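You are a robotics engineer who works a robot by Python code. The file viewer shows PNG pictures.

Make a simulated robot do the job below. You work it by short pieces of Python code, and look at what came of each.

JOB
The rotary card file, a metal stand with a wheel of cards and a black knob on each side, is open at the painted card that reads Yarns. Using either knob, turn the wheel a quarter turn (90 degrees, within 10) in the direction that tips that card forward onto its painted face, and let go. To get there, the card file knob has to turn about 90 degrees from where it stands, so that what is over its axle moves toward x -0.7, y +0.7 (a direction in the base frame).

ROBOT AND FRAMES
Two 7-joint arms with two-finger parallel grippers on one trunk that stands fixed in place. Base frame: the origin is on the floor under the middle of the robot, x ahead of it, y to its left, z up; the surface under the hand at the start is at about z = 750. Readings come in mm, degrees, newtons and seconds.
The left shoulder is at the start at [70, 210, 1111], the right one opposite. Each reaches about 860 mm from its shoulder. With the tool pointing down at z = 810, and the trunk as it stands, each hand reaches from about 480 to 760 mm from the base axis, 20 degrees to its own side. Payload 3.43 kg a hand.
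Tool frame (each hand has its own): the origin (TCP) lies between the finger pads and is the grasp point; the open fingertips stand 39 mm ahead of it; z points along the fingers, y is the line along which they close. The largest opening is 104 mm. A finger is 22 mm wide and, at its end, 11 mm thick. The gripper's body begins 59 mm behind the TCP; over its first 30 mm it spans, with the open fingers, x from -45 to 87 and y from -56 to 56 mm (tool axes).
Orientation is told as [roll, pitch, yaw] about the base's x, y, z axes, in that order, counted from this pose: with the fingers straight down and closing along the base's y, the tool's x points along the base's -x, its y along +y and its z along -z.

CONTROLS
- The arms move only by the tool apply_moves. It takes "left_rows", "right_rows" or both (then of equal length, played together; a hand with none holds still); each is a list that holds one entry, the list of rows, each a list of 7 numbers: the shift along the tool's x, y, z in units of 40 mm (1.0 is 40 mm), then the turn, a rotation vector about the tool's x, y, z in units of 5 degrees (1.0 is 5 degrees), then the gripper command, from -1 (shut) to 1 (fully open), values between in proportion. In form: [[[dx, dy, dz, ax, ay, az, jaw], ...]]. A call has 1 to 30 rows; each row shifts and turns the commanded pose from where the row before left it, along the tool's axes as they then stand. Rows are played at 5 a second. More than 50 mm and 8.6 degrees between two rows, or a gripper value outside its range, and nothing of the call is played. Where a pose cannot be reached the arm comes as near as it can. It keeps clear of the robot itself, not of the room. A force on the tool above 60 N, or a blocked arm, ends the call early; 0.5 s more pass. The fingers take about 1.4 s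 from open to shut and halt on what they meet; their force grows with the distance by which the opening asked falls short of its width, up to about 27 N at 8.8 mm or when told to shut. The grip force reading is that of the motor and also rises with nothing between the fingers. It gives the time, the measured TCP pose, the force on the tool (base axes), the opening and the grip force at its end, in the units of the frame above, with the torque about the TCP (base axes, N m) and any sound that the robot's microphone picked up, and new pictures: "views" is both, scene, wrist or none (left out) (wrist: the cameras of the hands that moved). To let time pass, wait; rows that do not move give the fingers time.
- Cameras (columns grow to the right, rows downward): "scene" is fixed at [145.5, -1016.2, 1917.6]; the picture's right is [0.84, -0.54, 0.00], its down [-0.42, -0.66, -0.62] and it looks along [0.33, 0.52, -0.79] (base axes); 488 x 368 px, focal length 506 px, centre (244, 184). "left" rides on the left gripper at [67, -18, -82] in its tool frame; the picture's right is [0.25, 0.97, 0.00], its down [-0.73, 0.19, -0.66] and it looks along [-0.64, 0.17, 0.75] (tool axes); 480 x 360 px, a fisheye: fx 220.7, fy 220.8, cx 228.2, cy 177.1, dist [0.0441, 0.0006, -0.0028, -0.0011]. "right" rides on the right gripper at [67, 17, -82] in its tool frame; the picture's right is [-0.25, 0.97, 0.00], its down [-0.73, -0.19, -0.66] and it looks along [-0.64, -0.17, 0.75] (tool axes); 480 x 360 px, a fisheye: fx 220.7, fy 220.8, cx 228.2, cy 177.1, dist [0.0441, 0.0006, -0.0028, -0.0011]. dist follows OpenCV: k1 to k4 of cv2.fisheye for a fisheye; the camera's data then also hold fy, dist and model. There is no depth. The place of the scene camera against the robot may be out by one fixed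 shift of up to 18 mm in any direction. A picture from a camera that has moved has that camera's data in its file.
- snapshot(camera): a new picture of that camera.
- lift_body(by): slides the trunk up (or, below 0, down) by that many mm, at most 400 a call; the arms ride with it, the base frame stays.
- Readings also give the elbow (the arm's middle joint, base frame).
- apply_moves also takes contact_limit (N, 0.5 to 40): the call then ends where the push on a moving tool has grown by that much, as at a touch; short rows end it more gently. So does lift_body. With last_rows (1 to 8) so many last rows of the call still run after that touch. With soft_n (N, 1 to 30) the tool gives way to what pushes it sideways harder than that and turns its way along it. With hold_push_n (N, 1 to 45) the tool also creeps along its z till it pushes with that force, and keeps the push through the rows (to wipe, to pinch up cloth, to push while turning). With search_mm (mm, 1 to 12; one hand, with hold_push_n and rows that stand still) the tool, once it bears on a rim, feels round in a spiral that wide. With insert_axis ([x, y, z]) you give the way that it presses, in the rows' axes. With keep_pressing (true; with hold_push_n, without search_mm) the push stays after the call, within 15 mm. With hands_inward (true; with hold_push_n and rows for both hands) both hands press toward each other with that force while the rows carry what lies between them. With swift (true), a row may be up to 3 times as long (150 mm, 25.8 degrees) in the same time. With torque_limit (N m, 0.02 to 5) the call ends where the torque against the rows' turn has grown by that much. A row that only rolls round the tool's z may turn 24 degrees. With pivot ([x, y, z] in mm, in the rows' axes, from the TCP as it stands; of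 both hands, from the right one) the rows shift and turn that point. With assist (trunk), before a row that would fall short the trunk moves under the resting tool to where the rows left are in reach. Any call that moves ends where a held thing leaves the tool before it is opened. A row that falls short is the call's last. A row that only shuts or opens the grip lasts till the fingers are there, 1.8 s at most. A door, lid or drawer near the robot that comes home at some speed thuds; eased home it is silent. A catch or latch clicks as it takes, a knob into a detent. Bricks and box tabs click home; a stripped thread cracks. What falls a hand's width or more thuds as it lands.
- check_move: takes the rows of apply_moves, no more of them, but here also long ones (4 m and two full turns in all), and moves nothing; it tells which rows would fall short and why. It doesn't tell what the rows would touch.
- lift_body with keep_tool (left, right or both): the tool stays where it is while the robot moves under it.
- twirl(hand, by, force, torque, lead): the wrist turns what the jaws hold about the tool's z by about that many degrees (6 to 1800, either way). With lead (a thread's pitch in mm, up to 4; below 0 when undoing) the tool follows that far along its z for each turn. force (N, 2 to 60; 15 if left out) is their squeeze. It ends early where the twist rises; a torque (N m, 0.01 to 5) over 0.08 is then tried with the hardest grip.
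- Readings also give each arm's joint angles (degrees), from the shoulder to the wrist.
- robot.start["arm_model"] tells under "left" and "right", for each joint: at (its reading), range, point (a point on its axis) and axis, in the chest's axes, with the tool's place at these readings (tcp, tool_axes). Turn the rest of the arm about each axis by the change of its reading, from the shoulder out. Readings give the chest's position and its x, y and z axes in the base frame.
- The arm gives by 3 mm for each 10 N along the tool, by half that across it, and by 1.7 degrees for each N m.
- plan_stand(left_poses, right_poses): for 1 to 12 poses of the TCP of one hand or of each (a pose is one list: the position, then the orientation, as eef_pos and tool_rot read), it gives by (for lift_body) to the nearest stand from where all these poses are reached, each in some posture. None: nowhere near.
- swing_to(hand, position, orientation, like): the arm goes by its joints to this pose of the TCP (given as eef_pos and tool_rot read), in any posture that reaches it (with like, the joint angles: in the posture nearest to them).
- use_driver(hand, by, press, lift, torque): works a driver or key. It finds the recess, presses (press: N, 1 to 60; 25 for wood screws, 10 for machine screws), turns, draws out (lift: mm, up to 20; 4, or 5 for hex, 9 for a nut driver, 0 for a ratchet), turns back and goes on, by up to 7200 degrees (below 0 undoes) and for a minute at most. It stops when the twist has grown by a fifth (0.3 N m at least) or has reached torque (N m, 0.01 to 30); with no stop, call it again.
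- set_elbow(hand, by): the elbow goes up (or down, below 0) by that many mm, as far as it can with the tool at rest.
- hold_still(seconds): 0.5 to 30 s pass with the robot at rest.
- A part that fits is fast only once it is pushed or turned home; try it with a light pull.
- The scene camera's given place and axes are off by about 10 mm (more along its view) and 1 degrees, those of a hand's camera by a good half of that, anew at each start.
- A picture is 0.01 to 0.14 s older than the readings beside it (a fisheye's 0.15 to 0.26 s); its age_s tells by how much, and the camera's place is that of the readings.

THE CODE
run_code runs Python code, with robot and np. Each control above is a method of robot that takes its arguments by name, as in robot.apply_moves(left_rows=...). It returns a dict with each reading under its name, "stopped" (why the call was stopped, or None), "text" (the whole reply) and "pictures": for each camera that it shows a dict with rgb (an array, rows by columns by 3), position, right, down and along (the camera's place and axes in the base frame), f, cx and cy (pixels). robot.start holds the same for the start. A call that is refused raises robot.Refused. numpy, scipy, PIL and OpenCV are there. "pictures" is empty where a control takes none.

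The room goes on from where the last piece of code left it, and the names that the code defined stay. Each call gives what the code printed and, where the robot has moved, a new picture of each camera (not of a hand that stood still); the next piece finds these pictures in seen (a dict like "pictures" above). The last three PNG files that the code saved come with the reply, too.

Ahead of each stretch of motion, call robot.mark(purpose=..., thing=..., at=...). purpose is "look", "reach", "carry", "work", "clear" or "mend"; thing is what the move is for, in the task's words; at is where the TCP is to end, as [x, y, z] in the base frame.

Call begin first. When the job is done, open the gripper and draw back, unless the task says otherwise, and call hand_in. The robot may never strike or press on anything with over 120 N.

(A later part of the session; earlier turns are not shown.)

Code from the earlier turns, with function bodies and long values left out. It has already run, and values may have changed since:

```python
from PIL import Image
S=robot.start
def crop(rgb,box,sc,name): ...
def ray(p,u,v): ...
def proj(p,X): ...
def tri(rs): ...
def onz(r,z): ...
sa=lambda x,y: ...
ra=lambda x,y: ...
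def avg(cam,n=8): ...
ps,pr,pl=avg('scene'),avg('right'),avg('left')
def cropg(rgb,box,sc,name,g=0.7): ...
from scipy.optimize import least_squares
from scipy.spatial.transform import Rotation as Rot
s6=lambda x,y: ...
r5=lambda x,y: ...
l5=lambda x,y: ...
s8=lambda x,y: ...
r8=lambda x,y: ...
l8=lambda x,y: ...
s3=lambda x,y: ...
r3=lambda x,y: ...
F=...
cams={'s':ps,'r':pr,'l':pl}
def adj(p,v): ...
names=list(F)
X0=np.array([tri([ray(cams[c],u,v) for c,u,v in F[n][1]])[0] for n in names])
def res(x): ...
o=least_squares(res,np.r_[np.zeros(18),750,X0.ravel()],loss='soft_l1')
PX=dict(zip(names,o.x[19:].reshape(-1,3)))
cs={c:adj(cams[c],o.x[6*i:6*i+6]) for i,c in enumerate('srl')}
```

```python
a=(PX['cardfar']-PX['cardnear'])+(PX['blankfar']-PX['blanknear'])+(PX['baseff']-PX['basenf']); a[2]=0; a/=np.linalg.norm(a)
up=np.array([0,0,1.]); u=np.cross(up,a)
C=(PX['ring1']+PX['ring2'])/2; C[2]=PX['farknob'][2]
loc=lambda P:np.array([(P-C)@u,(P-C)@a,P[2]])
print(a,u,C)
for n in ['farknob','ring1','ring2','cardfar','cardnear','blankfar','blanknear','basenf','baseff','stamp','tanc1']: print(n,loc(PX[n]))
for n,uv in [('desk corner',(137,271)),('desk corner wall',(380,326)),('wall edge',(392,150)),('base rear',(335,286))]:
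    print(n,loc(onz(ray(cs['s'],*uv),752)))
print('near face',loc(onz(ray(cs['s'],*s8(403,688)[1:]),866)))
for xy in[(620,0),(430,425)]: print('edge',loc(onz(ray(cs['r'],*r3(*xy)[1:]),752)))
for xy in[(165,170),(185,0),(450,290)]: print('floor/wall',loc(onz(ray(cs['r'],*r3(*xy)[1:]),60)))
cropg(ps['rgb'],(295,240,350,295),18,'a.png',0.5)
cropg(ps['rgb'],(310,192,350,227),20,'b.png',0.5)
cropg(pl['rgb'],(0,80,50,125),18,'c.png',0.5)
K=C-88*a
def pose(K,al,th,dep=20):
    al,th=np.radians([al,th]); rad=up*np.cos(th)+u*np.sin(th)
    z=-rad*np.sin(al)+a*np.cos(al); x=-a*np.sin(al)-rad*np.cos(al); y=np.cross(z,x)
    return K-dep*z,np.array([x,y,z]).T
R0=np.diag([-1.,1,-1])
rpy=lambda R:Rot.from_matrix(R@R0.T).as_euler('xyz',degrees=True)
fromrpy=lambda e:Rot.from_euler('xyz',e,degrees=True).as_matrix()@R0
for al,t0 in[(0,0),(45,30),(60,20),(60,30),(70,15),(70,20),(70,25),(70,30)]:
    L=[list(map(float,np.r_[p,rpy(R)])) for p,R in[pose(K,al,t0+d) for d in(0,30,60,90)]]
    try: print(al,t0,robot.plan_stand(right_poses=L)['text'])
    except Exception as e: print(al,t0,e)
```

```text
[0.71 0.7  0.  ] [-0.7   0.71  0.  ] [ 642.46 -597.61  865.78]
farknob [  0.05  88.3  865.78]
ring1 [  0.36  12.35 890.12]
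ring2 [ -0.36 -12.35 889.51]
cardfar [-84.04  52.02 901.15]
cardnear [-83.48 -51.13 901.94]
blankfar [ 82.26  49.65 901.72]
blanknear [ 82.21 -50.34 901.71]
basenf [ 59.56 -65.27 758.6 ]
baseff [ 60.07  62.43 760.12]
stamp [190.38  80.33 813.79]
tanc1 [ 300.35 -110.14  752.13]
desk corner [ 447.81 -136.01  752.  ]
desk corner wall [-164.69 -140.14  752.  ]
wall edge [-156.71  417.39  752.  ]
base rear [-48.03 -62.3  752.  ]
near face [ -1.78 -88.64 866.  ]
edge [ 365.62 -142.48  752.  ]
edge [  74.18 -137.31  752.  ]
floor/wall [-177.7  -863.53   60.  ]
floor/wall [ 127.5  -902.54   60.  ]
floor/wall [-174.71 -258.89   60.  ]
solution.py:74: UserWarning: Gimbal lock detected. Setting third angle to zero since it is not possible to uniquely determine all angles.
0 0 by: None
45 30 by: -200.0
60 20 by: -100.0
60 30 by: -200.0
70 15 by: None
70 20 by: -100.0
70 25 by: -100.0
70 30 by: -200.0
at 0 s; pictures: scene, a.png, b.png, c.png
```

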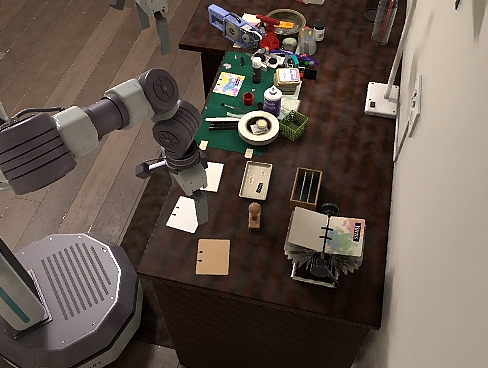

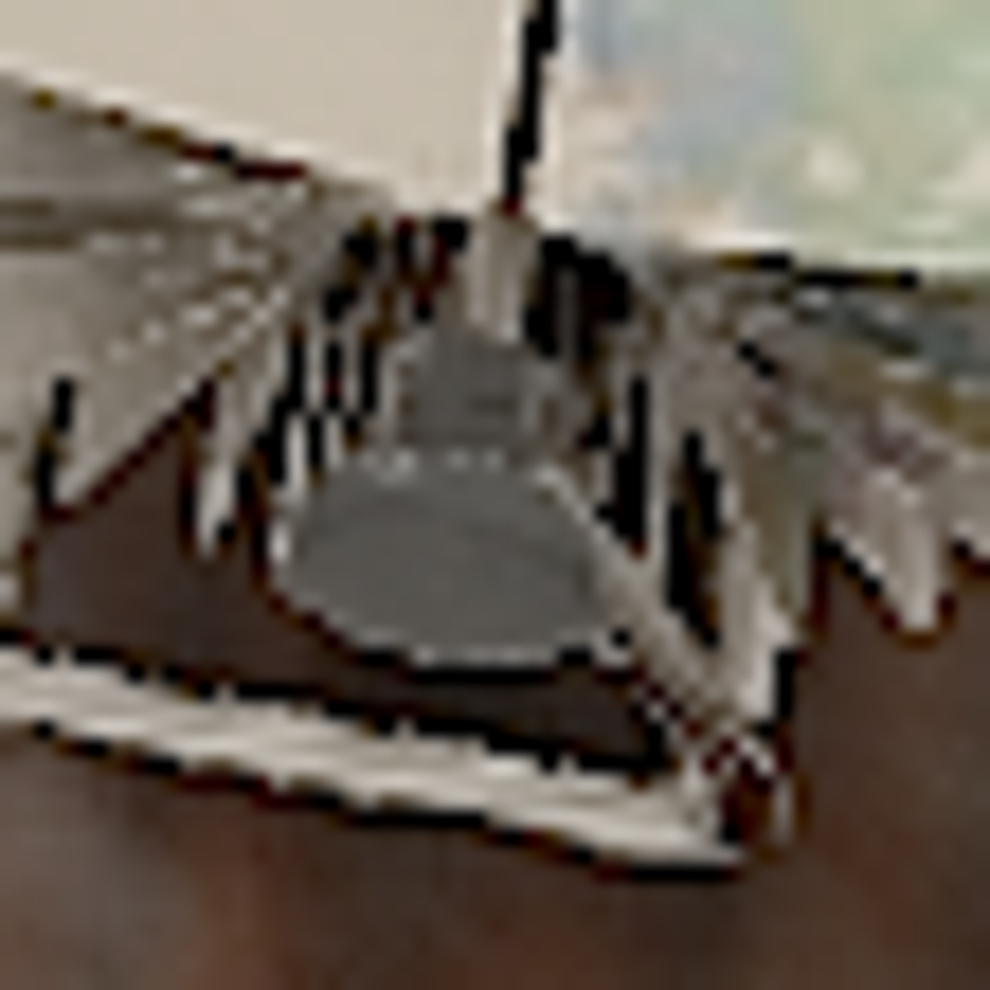

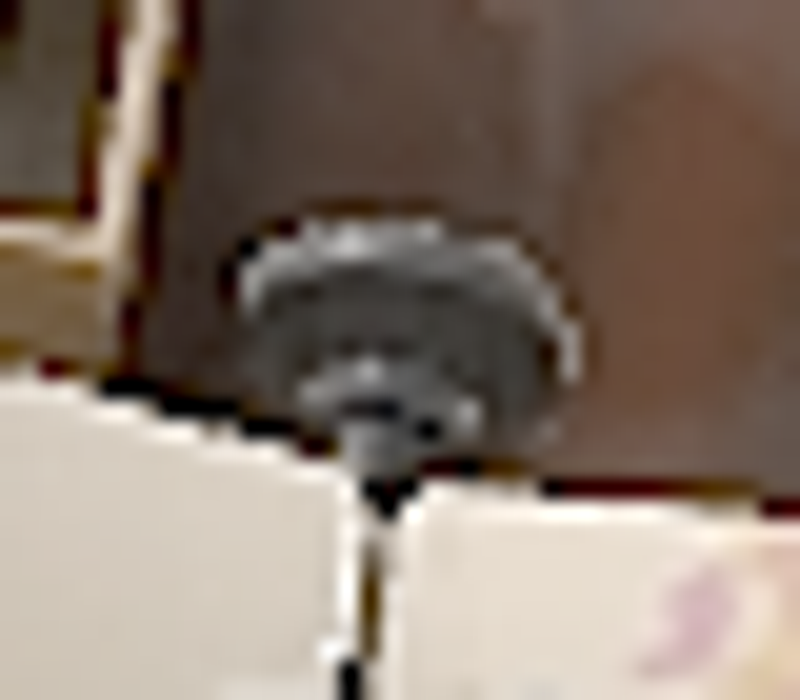

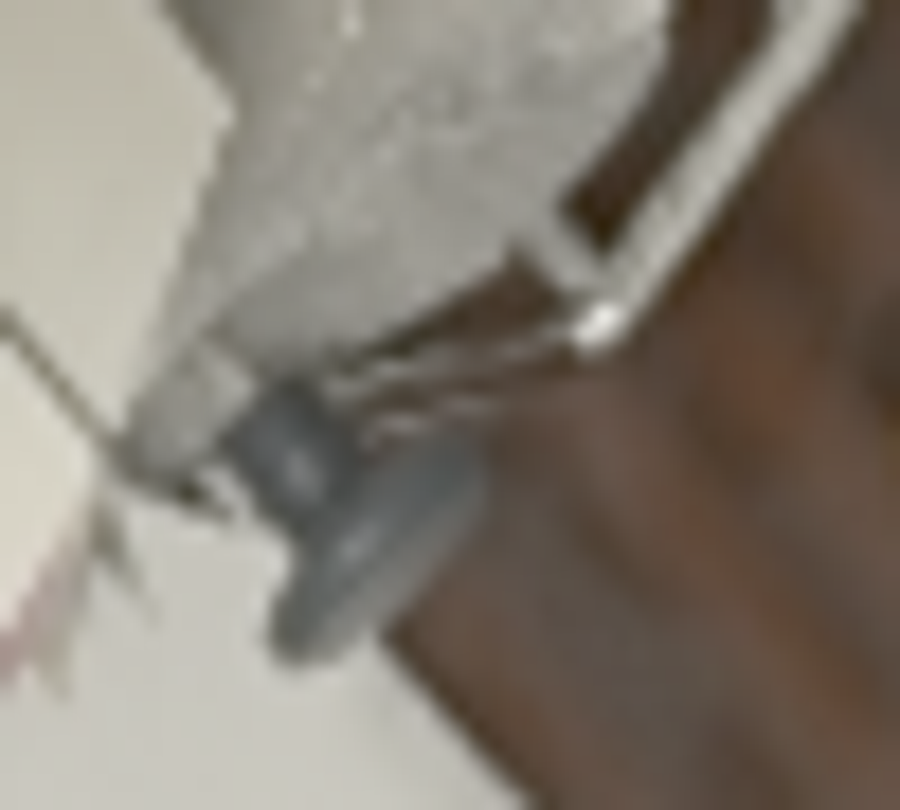

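```python
M=S['arm_model']['right']; q0=np.array(S['right_joint angles']); lo,hi=np.array(M['range']).T
CH=np.array(S['chest position']); CA=np.array(S['chest axes']).T
def fk(q,dz=0):
    R=np.eye(3);t=np.zeros(3);pts=[]
    for i in range(7):
        p=np.array(M['point'][i]);ax=np.array(M['axis'][i]);ax=ax/np.linalg.norm(ax)
        pts.append(R@p+t)
        Ri=Rot.from_rotvec(ax*np.radians(q[i]-M['at'][i])).as_matrix()
        t=R@(p-Ri@p)+t;R=R@Ri
    W=lambda p:CA@p+CH+[0,0,dz]
    return W(R@np.array(M['tcp'])+t),CA@R@np.array(M['tool_axes']).T,[W(p) for p in pts]
print(fk(q0)[:2])
def ik(p,R,qs,dz):
    def r(q):
        P,Q,_=fk(q,dz)
        return np.r_[P-p,3*np.degrees(Rot.from_matrix(Q@R.T).as_rotvec()),0.02*(q-qs),0.3*((q-(lo+hi)/2)/((hi-lo)/2))**4]
    o=least_squares(r,np.clip(qs,lo+.01,hi-.01),bounds=(lo,hi),max_nfev=40); return o.x,np.linalg.norm(o.fun[:6])
K=C-88*a
from scipy.spatial.transform import Slerp
for al,t0,dz in[(50,20,-100),(50,20,-150),(50,20,-200),(40,20,-150),(55,22,-150)]:
    print('---',al,t0,dz)
    p0=np.array(S['right_eef_pos'])+[0,0,dz];Rs=fromrpy(S['right_tool_rot'])
    p1,R1=pose(K,al,t0,80); sl=Slerp([0,1],Rot.from_matrix([Rs,R1])); q=q0
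    for t in np.linspace(0,1,6)[1:]: q,e=ik(p0+(p1-p0)*t,sl(t).as_matrix(),q,dz)
    for d in(0,15,30,45,60,75,90):
        q,e=ik(*pose(K,al,t0+d,24),q,dz); pts=fk(q,dz)[2]
        if d%30==0: print(d,q.round(0),round(e,1),'elbow',loc(pts[3]).round(0),'j5',loc(pts[4]).round(0),'j6',loc(pts[5]).round(0))
for al,t0 in[(50,17),(50,20),(50,23),(55,18),(55,20),(55,22),(40,20),(45,22)]:
    L=[list(map(float,np.r_[p,rpy(R)])) for p,R in[pose(K,al,t0+d,24) for d in(0,30,60,90)]]
    print(al,t0,robot.plan_stand(right_poses=L)['text'])
```

```text
(array([ 394.8 , -430.6 , 1043.83]), array([[-1.,  0., -0.],
       [ 0.,  1.,  0.],
       [ 0.,  0., -1.]]))
--- 50 20 -100
0 [-52. 116.  17.  45. -13.  57.  61.] 0.0 elbow [ 350. -254. 1088.] j5 [ 128. -235. 1056.] j6 [  58. -232. 1027.]
30 [-18. 101.  -2.  75.  -9.  19.  36.] 0.0 elbow [ 394. -345. 1065.] j5 [ 192. -263. 1008.] j6 [ 131. -232.  976.]
60 [-10.  94. -22.  82.  24.   2.  14.] 0.0 elbow [ 403. -363. 1017.] j5 [ 227. -278.  905.] j6 [ 168. -232.  896.]
90 [  5.  72. -25.  69.  38.  17. -19.] 0.0 elbow [ 414. -342.  889.] j5 [ 228. -262.  791.] j6 [ 161. -232.  807.]
--- 50 20 -150
0 [-46. 119.  14.  42. -16.  61.  61.] 0.0 elbow [ 354. -247. 1062.] j5 [ 130. -231. 1052.] j6 [  58. -232. 1027.]
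30 [-11. 105.  -6.  75. -12.  21.  39.] 0.0 elbow [ 400. -343. 1045.] j5 [ 194. -261. 1006.] j6 [ 131. -232.  976.]
60 [  1. 100. -32.  85.  22.   1.  19.] 0.0 elbow [ 409. -365. 1007.] j5 [ 227. -279.  905.] j6 [ 168. -232.  896.]
90 [  7.  80. -32.  74.  42.  10. -13.] 0.0 elbow [ 406. -354.  889.] j5 [ 223. -270.  788.] j6 [ 161. -232.  807.]
--- 50 20 -200
0 [-44. 122.  11.  37. -17.  68.  63.] 0.0 elbow [ 356. -233. 1031.] j5 [ 132. -226. 1045.] j6 [  58. -232. 1027.]
30 [ -8. 110.  -7.  74. -14.  25.  42.] 0.0 elbow [ 406. -337. 1024.] j5 [ 197. -258. 1003.] j6 [ 131. -232.  976.]
60 [  8. 104. -33.  86.  17.   2.  22.] 0.0 elbow [ 418. -369.  984.] j5 [ 228. -278.  905.] j6 [ 168. -232.  896.]
90 [  9.  87. -35.  78.  41.   6.  -9.] 0.0 elbow [ 404. -362.  882.] j5 [ 220. -275.  787.] j6 [ 161. -232.  807.]
--- 40 20 -150
0 [-56. 114.  26.  35.  -9.  69.  63.] 0.0 elbow [ 348. -254. 1026.] j5 [ 123. -259. 1019.] j6 [  49. -259. 1001.]
30 [-22.  99.  10.  66. -13.  35.  32.] 0.0 elbow [ 392. -344. 1008.] j5 [ 177. -284.  984.] j6 [ 110. -259.  958.]
60 [-20.  81.  21.  75.  -9.  21.  -3.] 0.0 elbow [ 417. -374.  912.] j5 [ 206. -296.  904.] j6 [ 141. -259.  891.]
90 [ -1.  70.   5.  69.   8.  32. -31.] 0.0 elbow [ 420. -350.  840.] j5 [ 206. -287.  813.] j6 [ 135. -259.  817.]
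--- 55 22 -150
0 [-41. 120.   9.  48. -21.  54.  59.] 0.0 elbow [ 360. -247. 1080.] j5 [ 138. -215. 1066.] j6 [  68. -216. 1035.]
30 [ -8. 107. -10.  80. -13.  13.  40.] 0.0 elbow [ 404. -343. 1056.] j5 [ 204. -248. 1012.] j6 [ 144. -216.  978.]
60 [  0. 100. -32.  89.  23.  -8.  17.] 0.0 elbow [ 409. -364. 1010.] j5 [ 236. -267.  902.] j6 [ 181. -216.  891.]
90 [  7.  78. -32.  76.  44.   4. -18.] 0.0 elbow [ 406. -351.  877.] j5 [ 231. -255.  774.] j6 [ 170. -216.  797.]
50 17 by: None
50 20 by: None
50 23 by: -100.0
55 18 by: None
55 20 by: -100.0
55 22 by: -100.0
40 20 by: None
45 22 by: None
at 0 s; pictures: scene
```

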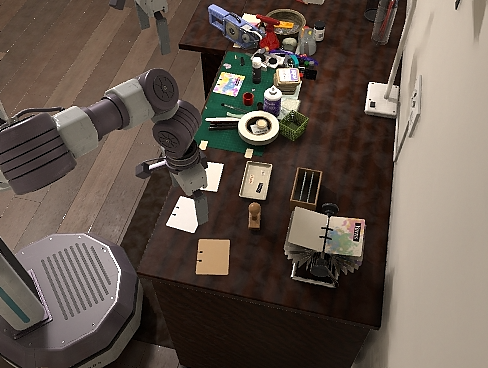

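```python
from PIL import ImageDraw
def overlay(p,box,sc,name,lines,g=0.7):
    A=(np.clip(np.asarray(p['rgb'],float)/255,0,1)**g*255).astype(np.uint8)
    im=Image.fromarray(A).crop(box); im=im.resize((im.width*sc,im.height*sc),Image.BICUBIC); d=ImageDraw.Draw(im)
    for P,c in lines:
        uv=(proj(p,np.array(P))+.5-box[:2])*sc
        if len(uv)==1: d.ellipse([uv[0,0]-2,uv[0,1]-2,uv[0,0]+2,uv[0,1]+2],fill=c)
        else: d.line([tuple(x) for x in uv],fill=c,width=1)
    im.save(name)
p0=np.array(S['right_eef_pos']);Rs=fromrpy(S['right_tool_rot'])
T=lambda L:[p0+Rs@np.array(x,float) for x in L]
rect=lambda x0,x1,y,z:T([(x0,-y,z),(x1,-y,z),(x1,y,z),(x0,y,z),(x0,-y,z)])
overlay(cs['s'],(120,60,240,240),7,'a.png',[(rect(-45,45,56,-59),'red'),(rect(-45,45,56,-120),'cyan'),(T([(-11,-60,39),(11,-60,39)]),'yellow'),(T([(0,0,0),(0,0,-200)]),'lime')])
cropg(ps['rgb'],(90,0,200,70),9,'b.png')
```

```text
at 0 s; pictures: a.png, b.png
```

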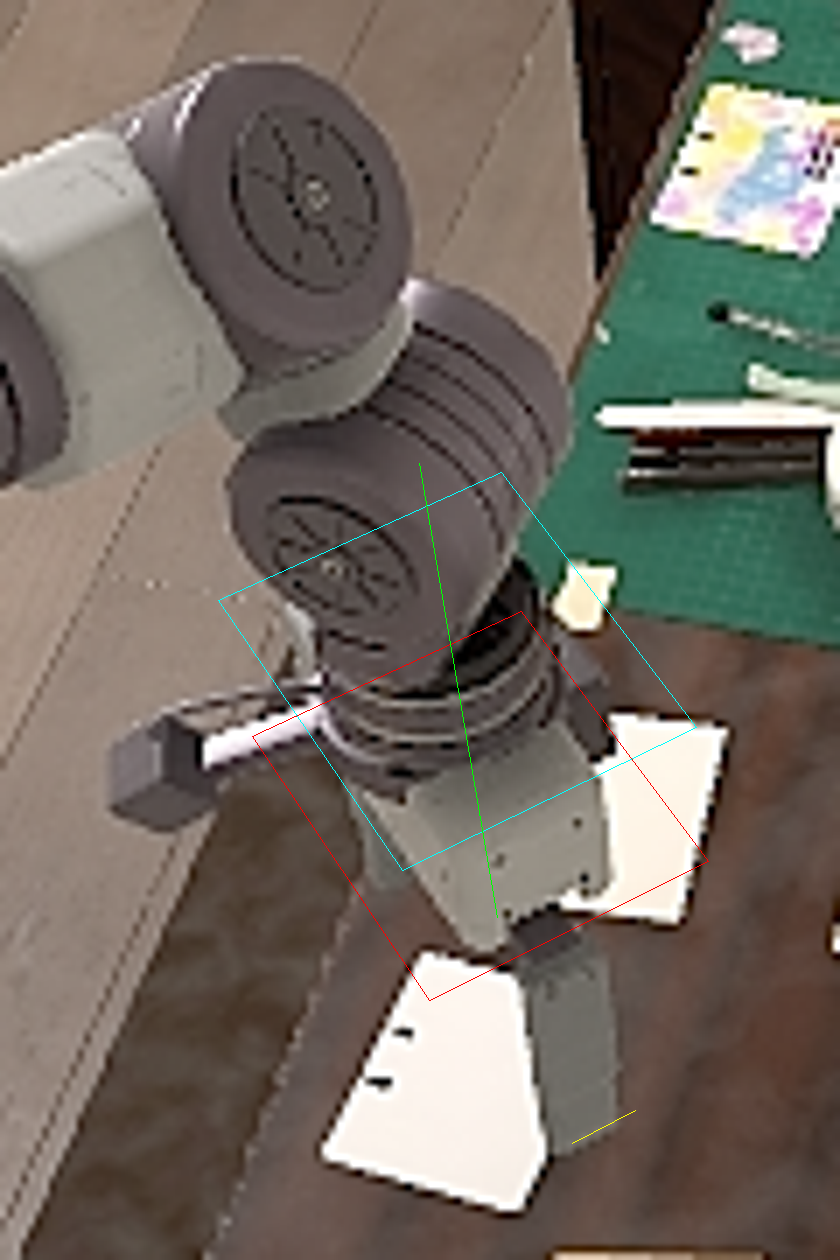

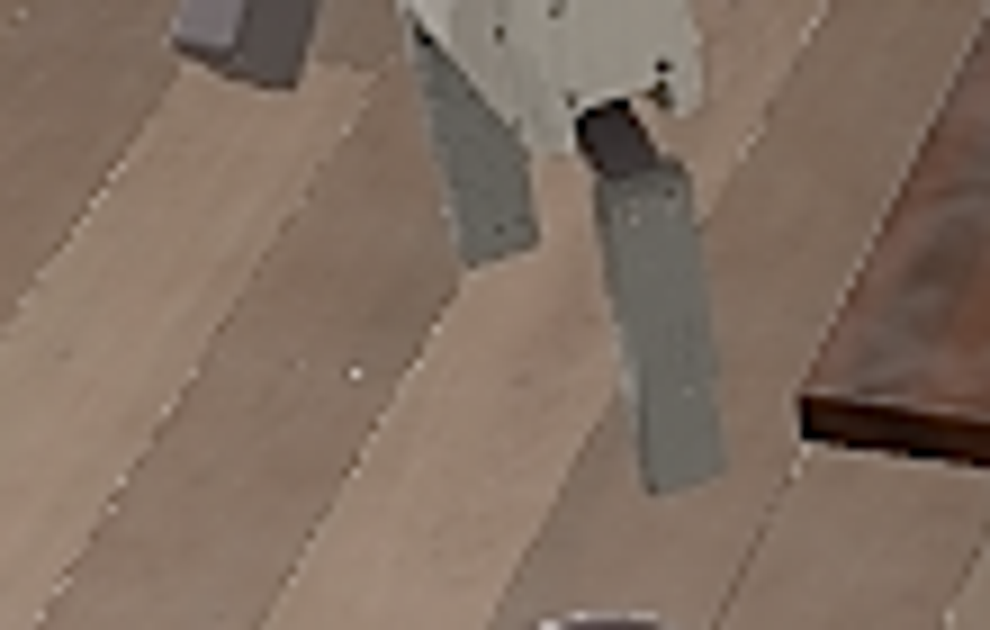

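```python
robot.mark(purpose="reach",thing="card file knob",at=[float(p0[0]),float(p0[1]),float(p0[2]-110)])
r=robot.lift_body(by=-110); print(r['text'])
pr1=avg('right'); r1=r
cropg(pr1['rgb'],(90,190,260,320),8,'a.png',0.6)
def cur(r): return np.array(r['right_eef_pos'],float),fromrpy(r['right_tool_rot'])
def rows_for(start,poses,jaws):
    p,R=start; out=[]
    for (P,Q),j in zip(poses,jaws):
        out.append([float(x) for x in np.r_[R.T@(P-p)/40,np.degrees(Rot.from_matrix(R.T@Q).as_rotvec())/5,j]]); p,R=P,Q
    return [out]
for al,t0 in[(55,15),(55,18),(55,21),(50,20)]:
    P=[pose(K,al,t0,110),pose(K,al,t0,35)]+[pose(K,al,t0+d,35) for d in range(10,91,10)]+[pose(K-30*a,al,t0+80,90)]
    print(al,t0,robot.check_move(right_rows=rows_for(cur(r),P,[0.4]*len(P)))['text'])
```

```text
time: 1.8
left_eef_pos: [507.2, -52.0, 1075.1]
left_tool_rot: [-0.1, -0.1, 0.0]
left_wrist_force: [-0.8, 0.3, 0.4]
left_ft_torque: [-0.02, 0.01, 0.01]
left_finger_gap: 103.9
left_finger_force: 0.0
left_joint angles: [150.5, -16.8, -146.6, 63.8, -26.8, 82.0, -169.7]
left_elbow: [257.9, 91.6, 1279.5]
right_eef_pos: [389.9, -426.1, 936.4]
right_tool_rot: [-0.2, -0.2, 0.0]
right_wrist_force: [0.1, -0.7, -0.1]
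right_ft_torque: [-0.03, -0.01, -0.03]
right_finger_gap: 103.8
right_finger_force: 0.0
right_joint angles: [-13.1, 133.5, 13.4, 109.6, -69.4, 37.8, 127.1]
right_elbow: [155.7, -458.2, 1234.8]
trunk travel left (down, up): [-495.0, 445.0]
chest position: [-3.7, 4.2, 1001.4]
chest axes: [[1.0, 0.0, 0.0032], [0.0, 1.0, -0.0041], [-0.0032, 0.0041, 1.0]]
55 15 every row is in reach
55 18 every row is in reach
55 21 every row is in reach
50 20 every row is in reach
at 2 s; pictures: scene, right, left, a.png
```

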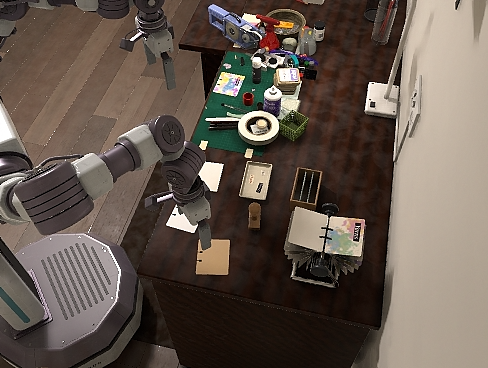

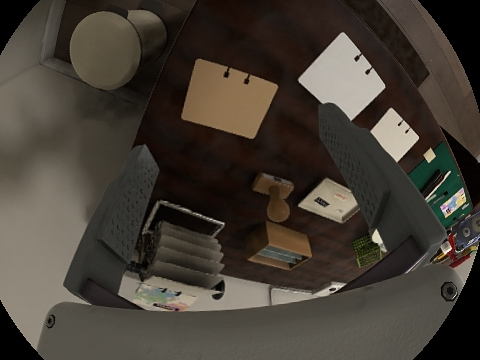

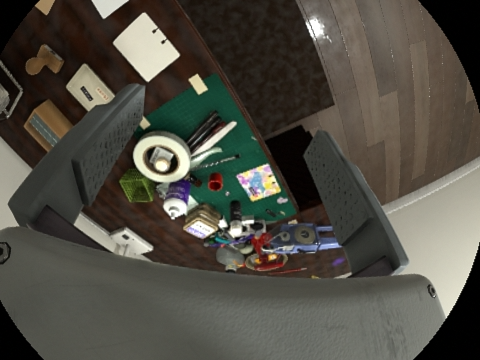

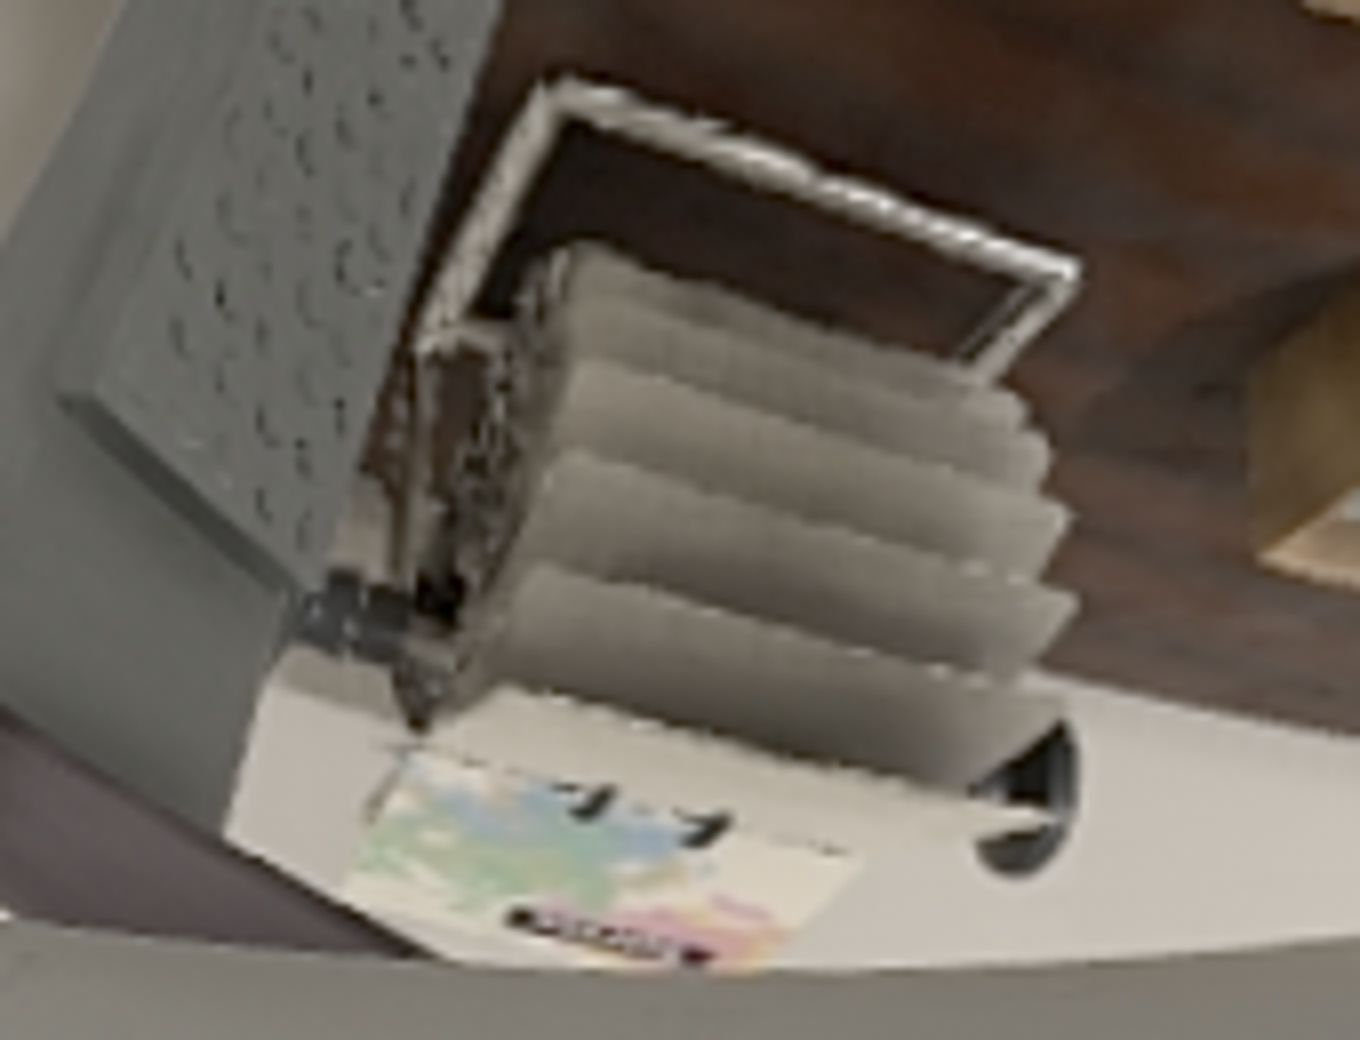

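```python
AL,T0=55,18
ease=lambda n:(1-np.cos(np.pi*np.arange(1,n+1)/n))/2
pa,Ra=cur(r); pb,Rb=pose(K,AL,T0,100); sl=Slerp([0,1],Rot.from_matrix([Ra,Rb]))
ts=ease(15)
P=[(pa+(pb-pa)*t+4*t*(1-t)*(-18*a+18*up),sl(t).as_matrix()) for t in ts]
JO=0.3
rows=rows_for((pa,Ra),P,[1+(JO-1)*t for t in ts])
for p,R in P[3:]:
    L=np.array([loc(p+R@np.array([x,y,50])) for x in(-12,12) for y in(-63,63)]); print(L.min(0).round(0),L.max(0).round(0))
c=robot.check_move(right_rows=rows)['text']; print(c)
assert 'every row' in c
robot.mark(purpose="reach",thing="card file knob",at=[float(x) for x in pb])
r=robot.apply_moves(right_rows=rows); print(r['text']); print(pb,rpy(Rb))
pr2=avg('right'); r2=r; ps2=avg('scene')
cropg(pr2['rgb'],(0,0,480,360),3,'a.png',0.6)
cropg(pr2['rgb'],(120,100,340,310),6,'b.png',0.6)
```

```text
[ 192. -127.  895.] [307. -33. 901.]
[ 165. -132.  898.] [284. -44. 907.]
[ 136. -137.  900.] [258. -57. 913.]
[ 105. -139.  901.] [229. -68. 919.]
[  75. -141.  900.] [199. -79. 923.]
[  46. -140.  898.] [170. -88. 927.]
[  20. -138.  894.] [143. -95. 929.]
[  -3. -135.  890.] [ 119. -100.  931.]
[ -23. -132.  886.] [ 100. -103.  931.]
[ -38. -129.  882.] [  86. -105.  931.]
[ -46. -127.  880.] [  78. -106.  931.]
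[ -49. -127.  879.] [  75. -107.  931.]
every row is in reach
time: 5.9
left_eef_pos: [508.5, -52.2, 1073.6]
left_tool_rot: [-0.1, -0.1, 0.0]
left_wrist_force: [-0.3, -0.7, -0.1]
left_ft_torque: [0.02, 0.04, 0.02]
left_finger_gap: 103.9
left_finger_force: 0.0
left_joint angles: [150.4, -16.7, -146.6, 63.9, -26.8, 81.9, -169.7]
left_elbow: [256.6, 90.4, 1280.8]
right_eef_pos: [522.3, -683.4, 943.5]
right_tool_rot: [-21.6, -33.0, 56.8]
right_wrist_force: [0.0, -0.1, -0.1]
right_ft_torque: [-0.01, -0.04, 0.01]
right_finger_gap: 69.1
right_finger_force: 0.1
right_joint angles: [-40.4, 120.2, 6.5, 40.1, -26.0, 65.6, 54.5]
right_elbow: [210.6, -515.4, 1116.8]
right joints allow a turn about the tool's z of: [140.0, -290.0]
trunk travel left (down, up): [-495.0, 445.0]
chest position: [-2.1, 3.1, 1001.3]
chest axes: [[1.0, 0.0, 0.0027], [0.0, 1.0, -0.0031], [-0.0027, 0.0031, 1.0]]
[ 521.07 -681.47  943.68] [-21.64 -33.06  56.73]
at 6 s; pictures: scene, right, a.png, b.png
```

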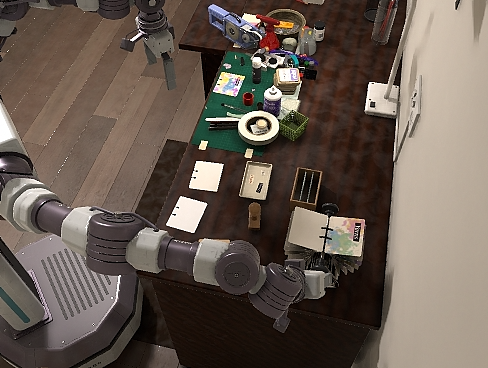

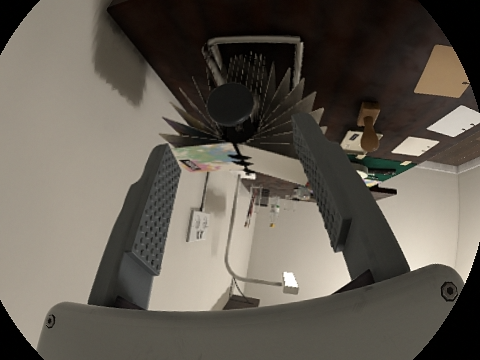

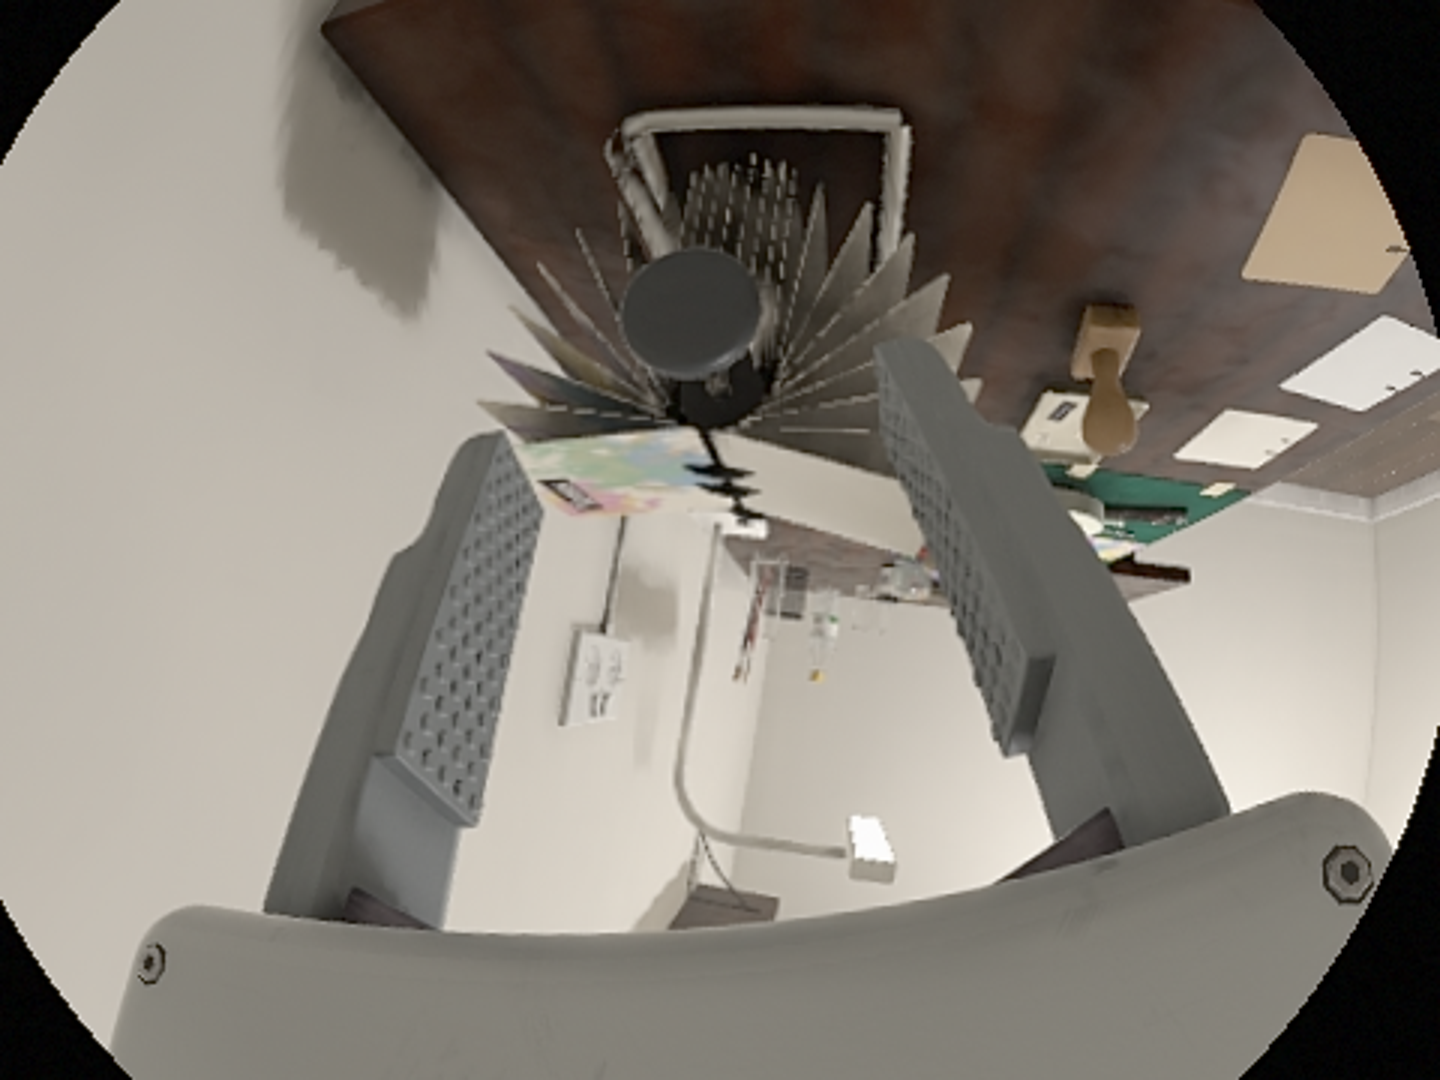

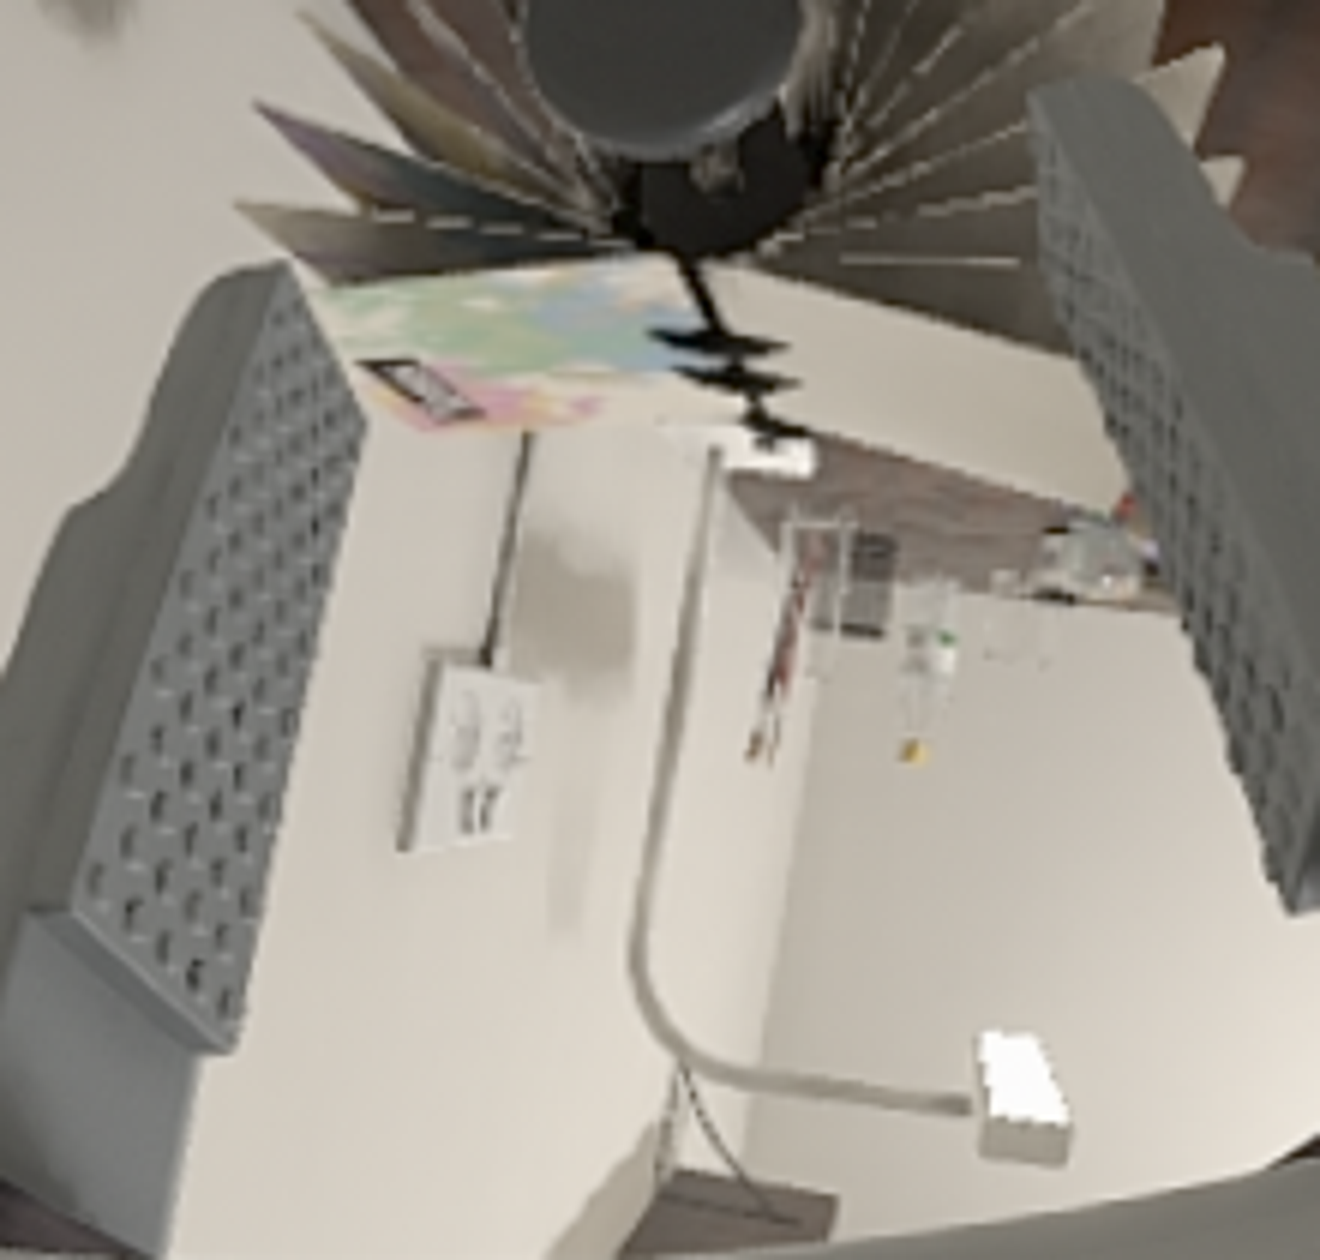

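```python
cropg(pr2['rgb'],(150,20,330,185),8,'a.png',0.5)
cropg(pr2['rgb'],(330,30,480,185),8,'b.png',0.7)
cropg(pr1['rgb'],(170,20,470,280),5,'c.png',0.7)
```

```text
at 6 s; pictures: a.png, b.png, c.png
```

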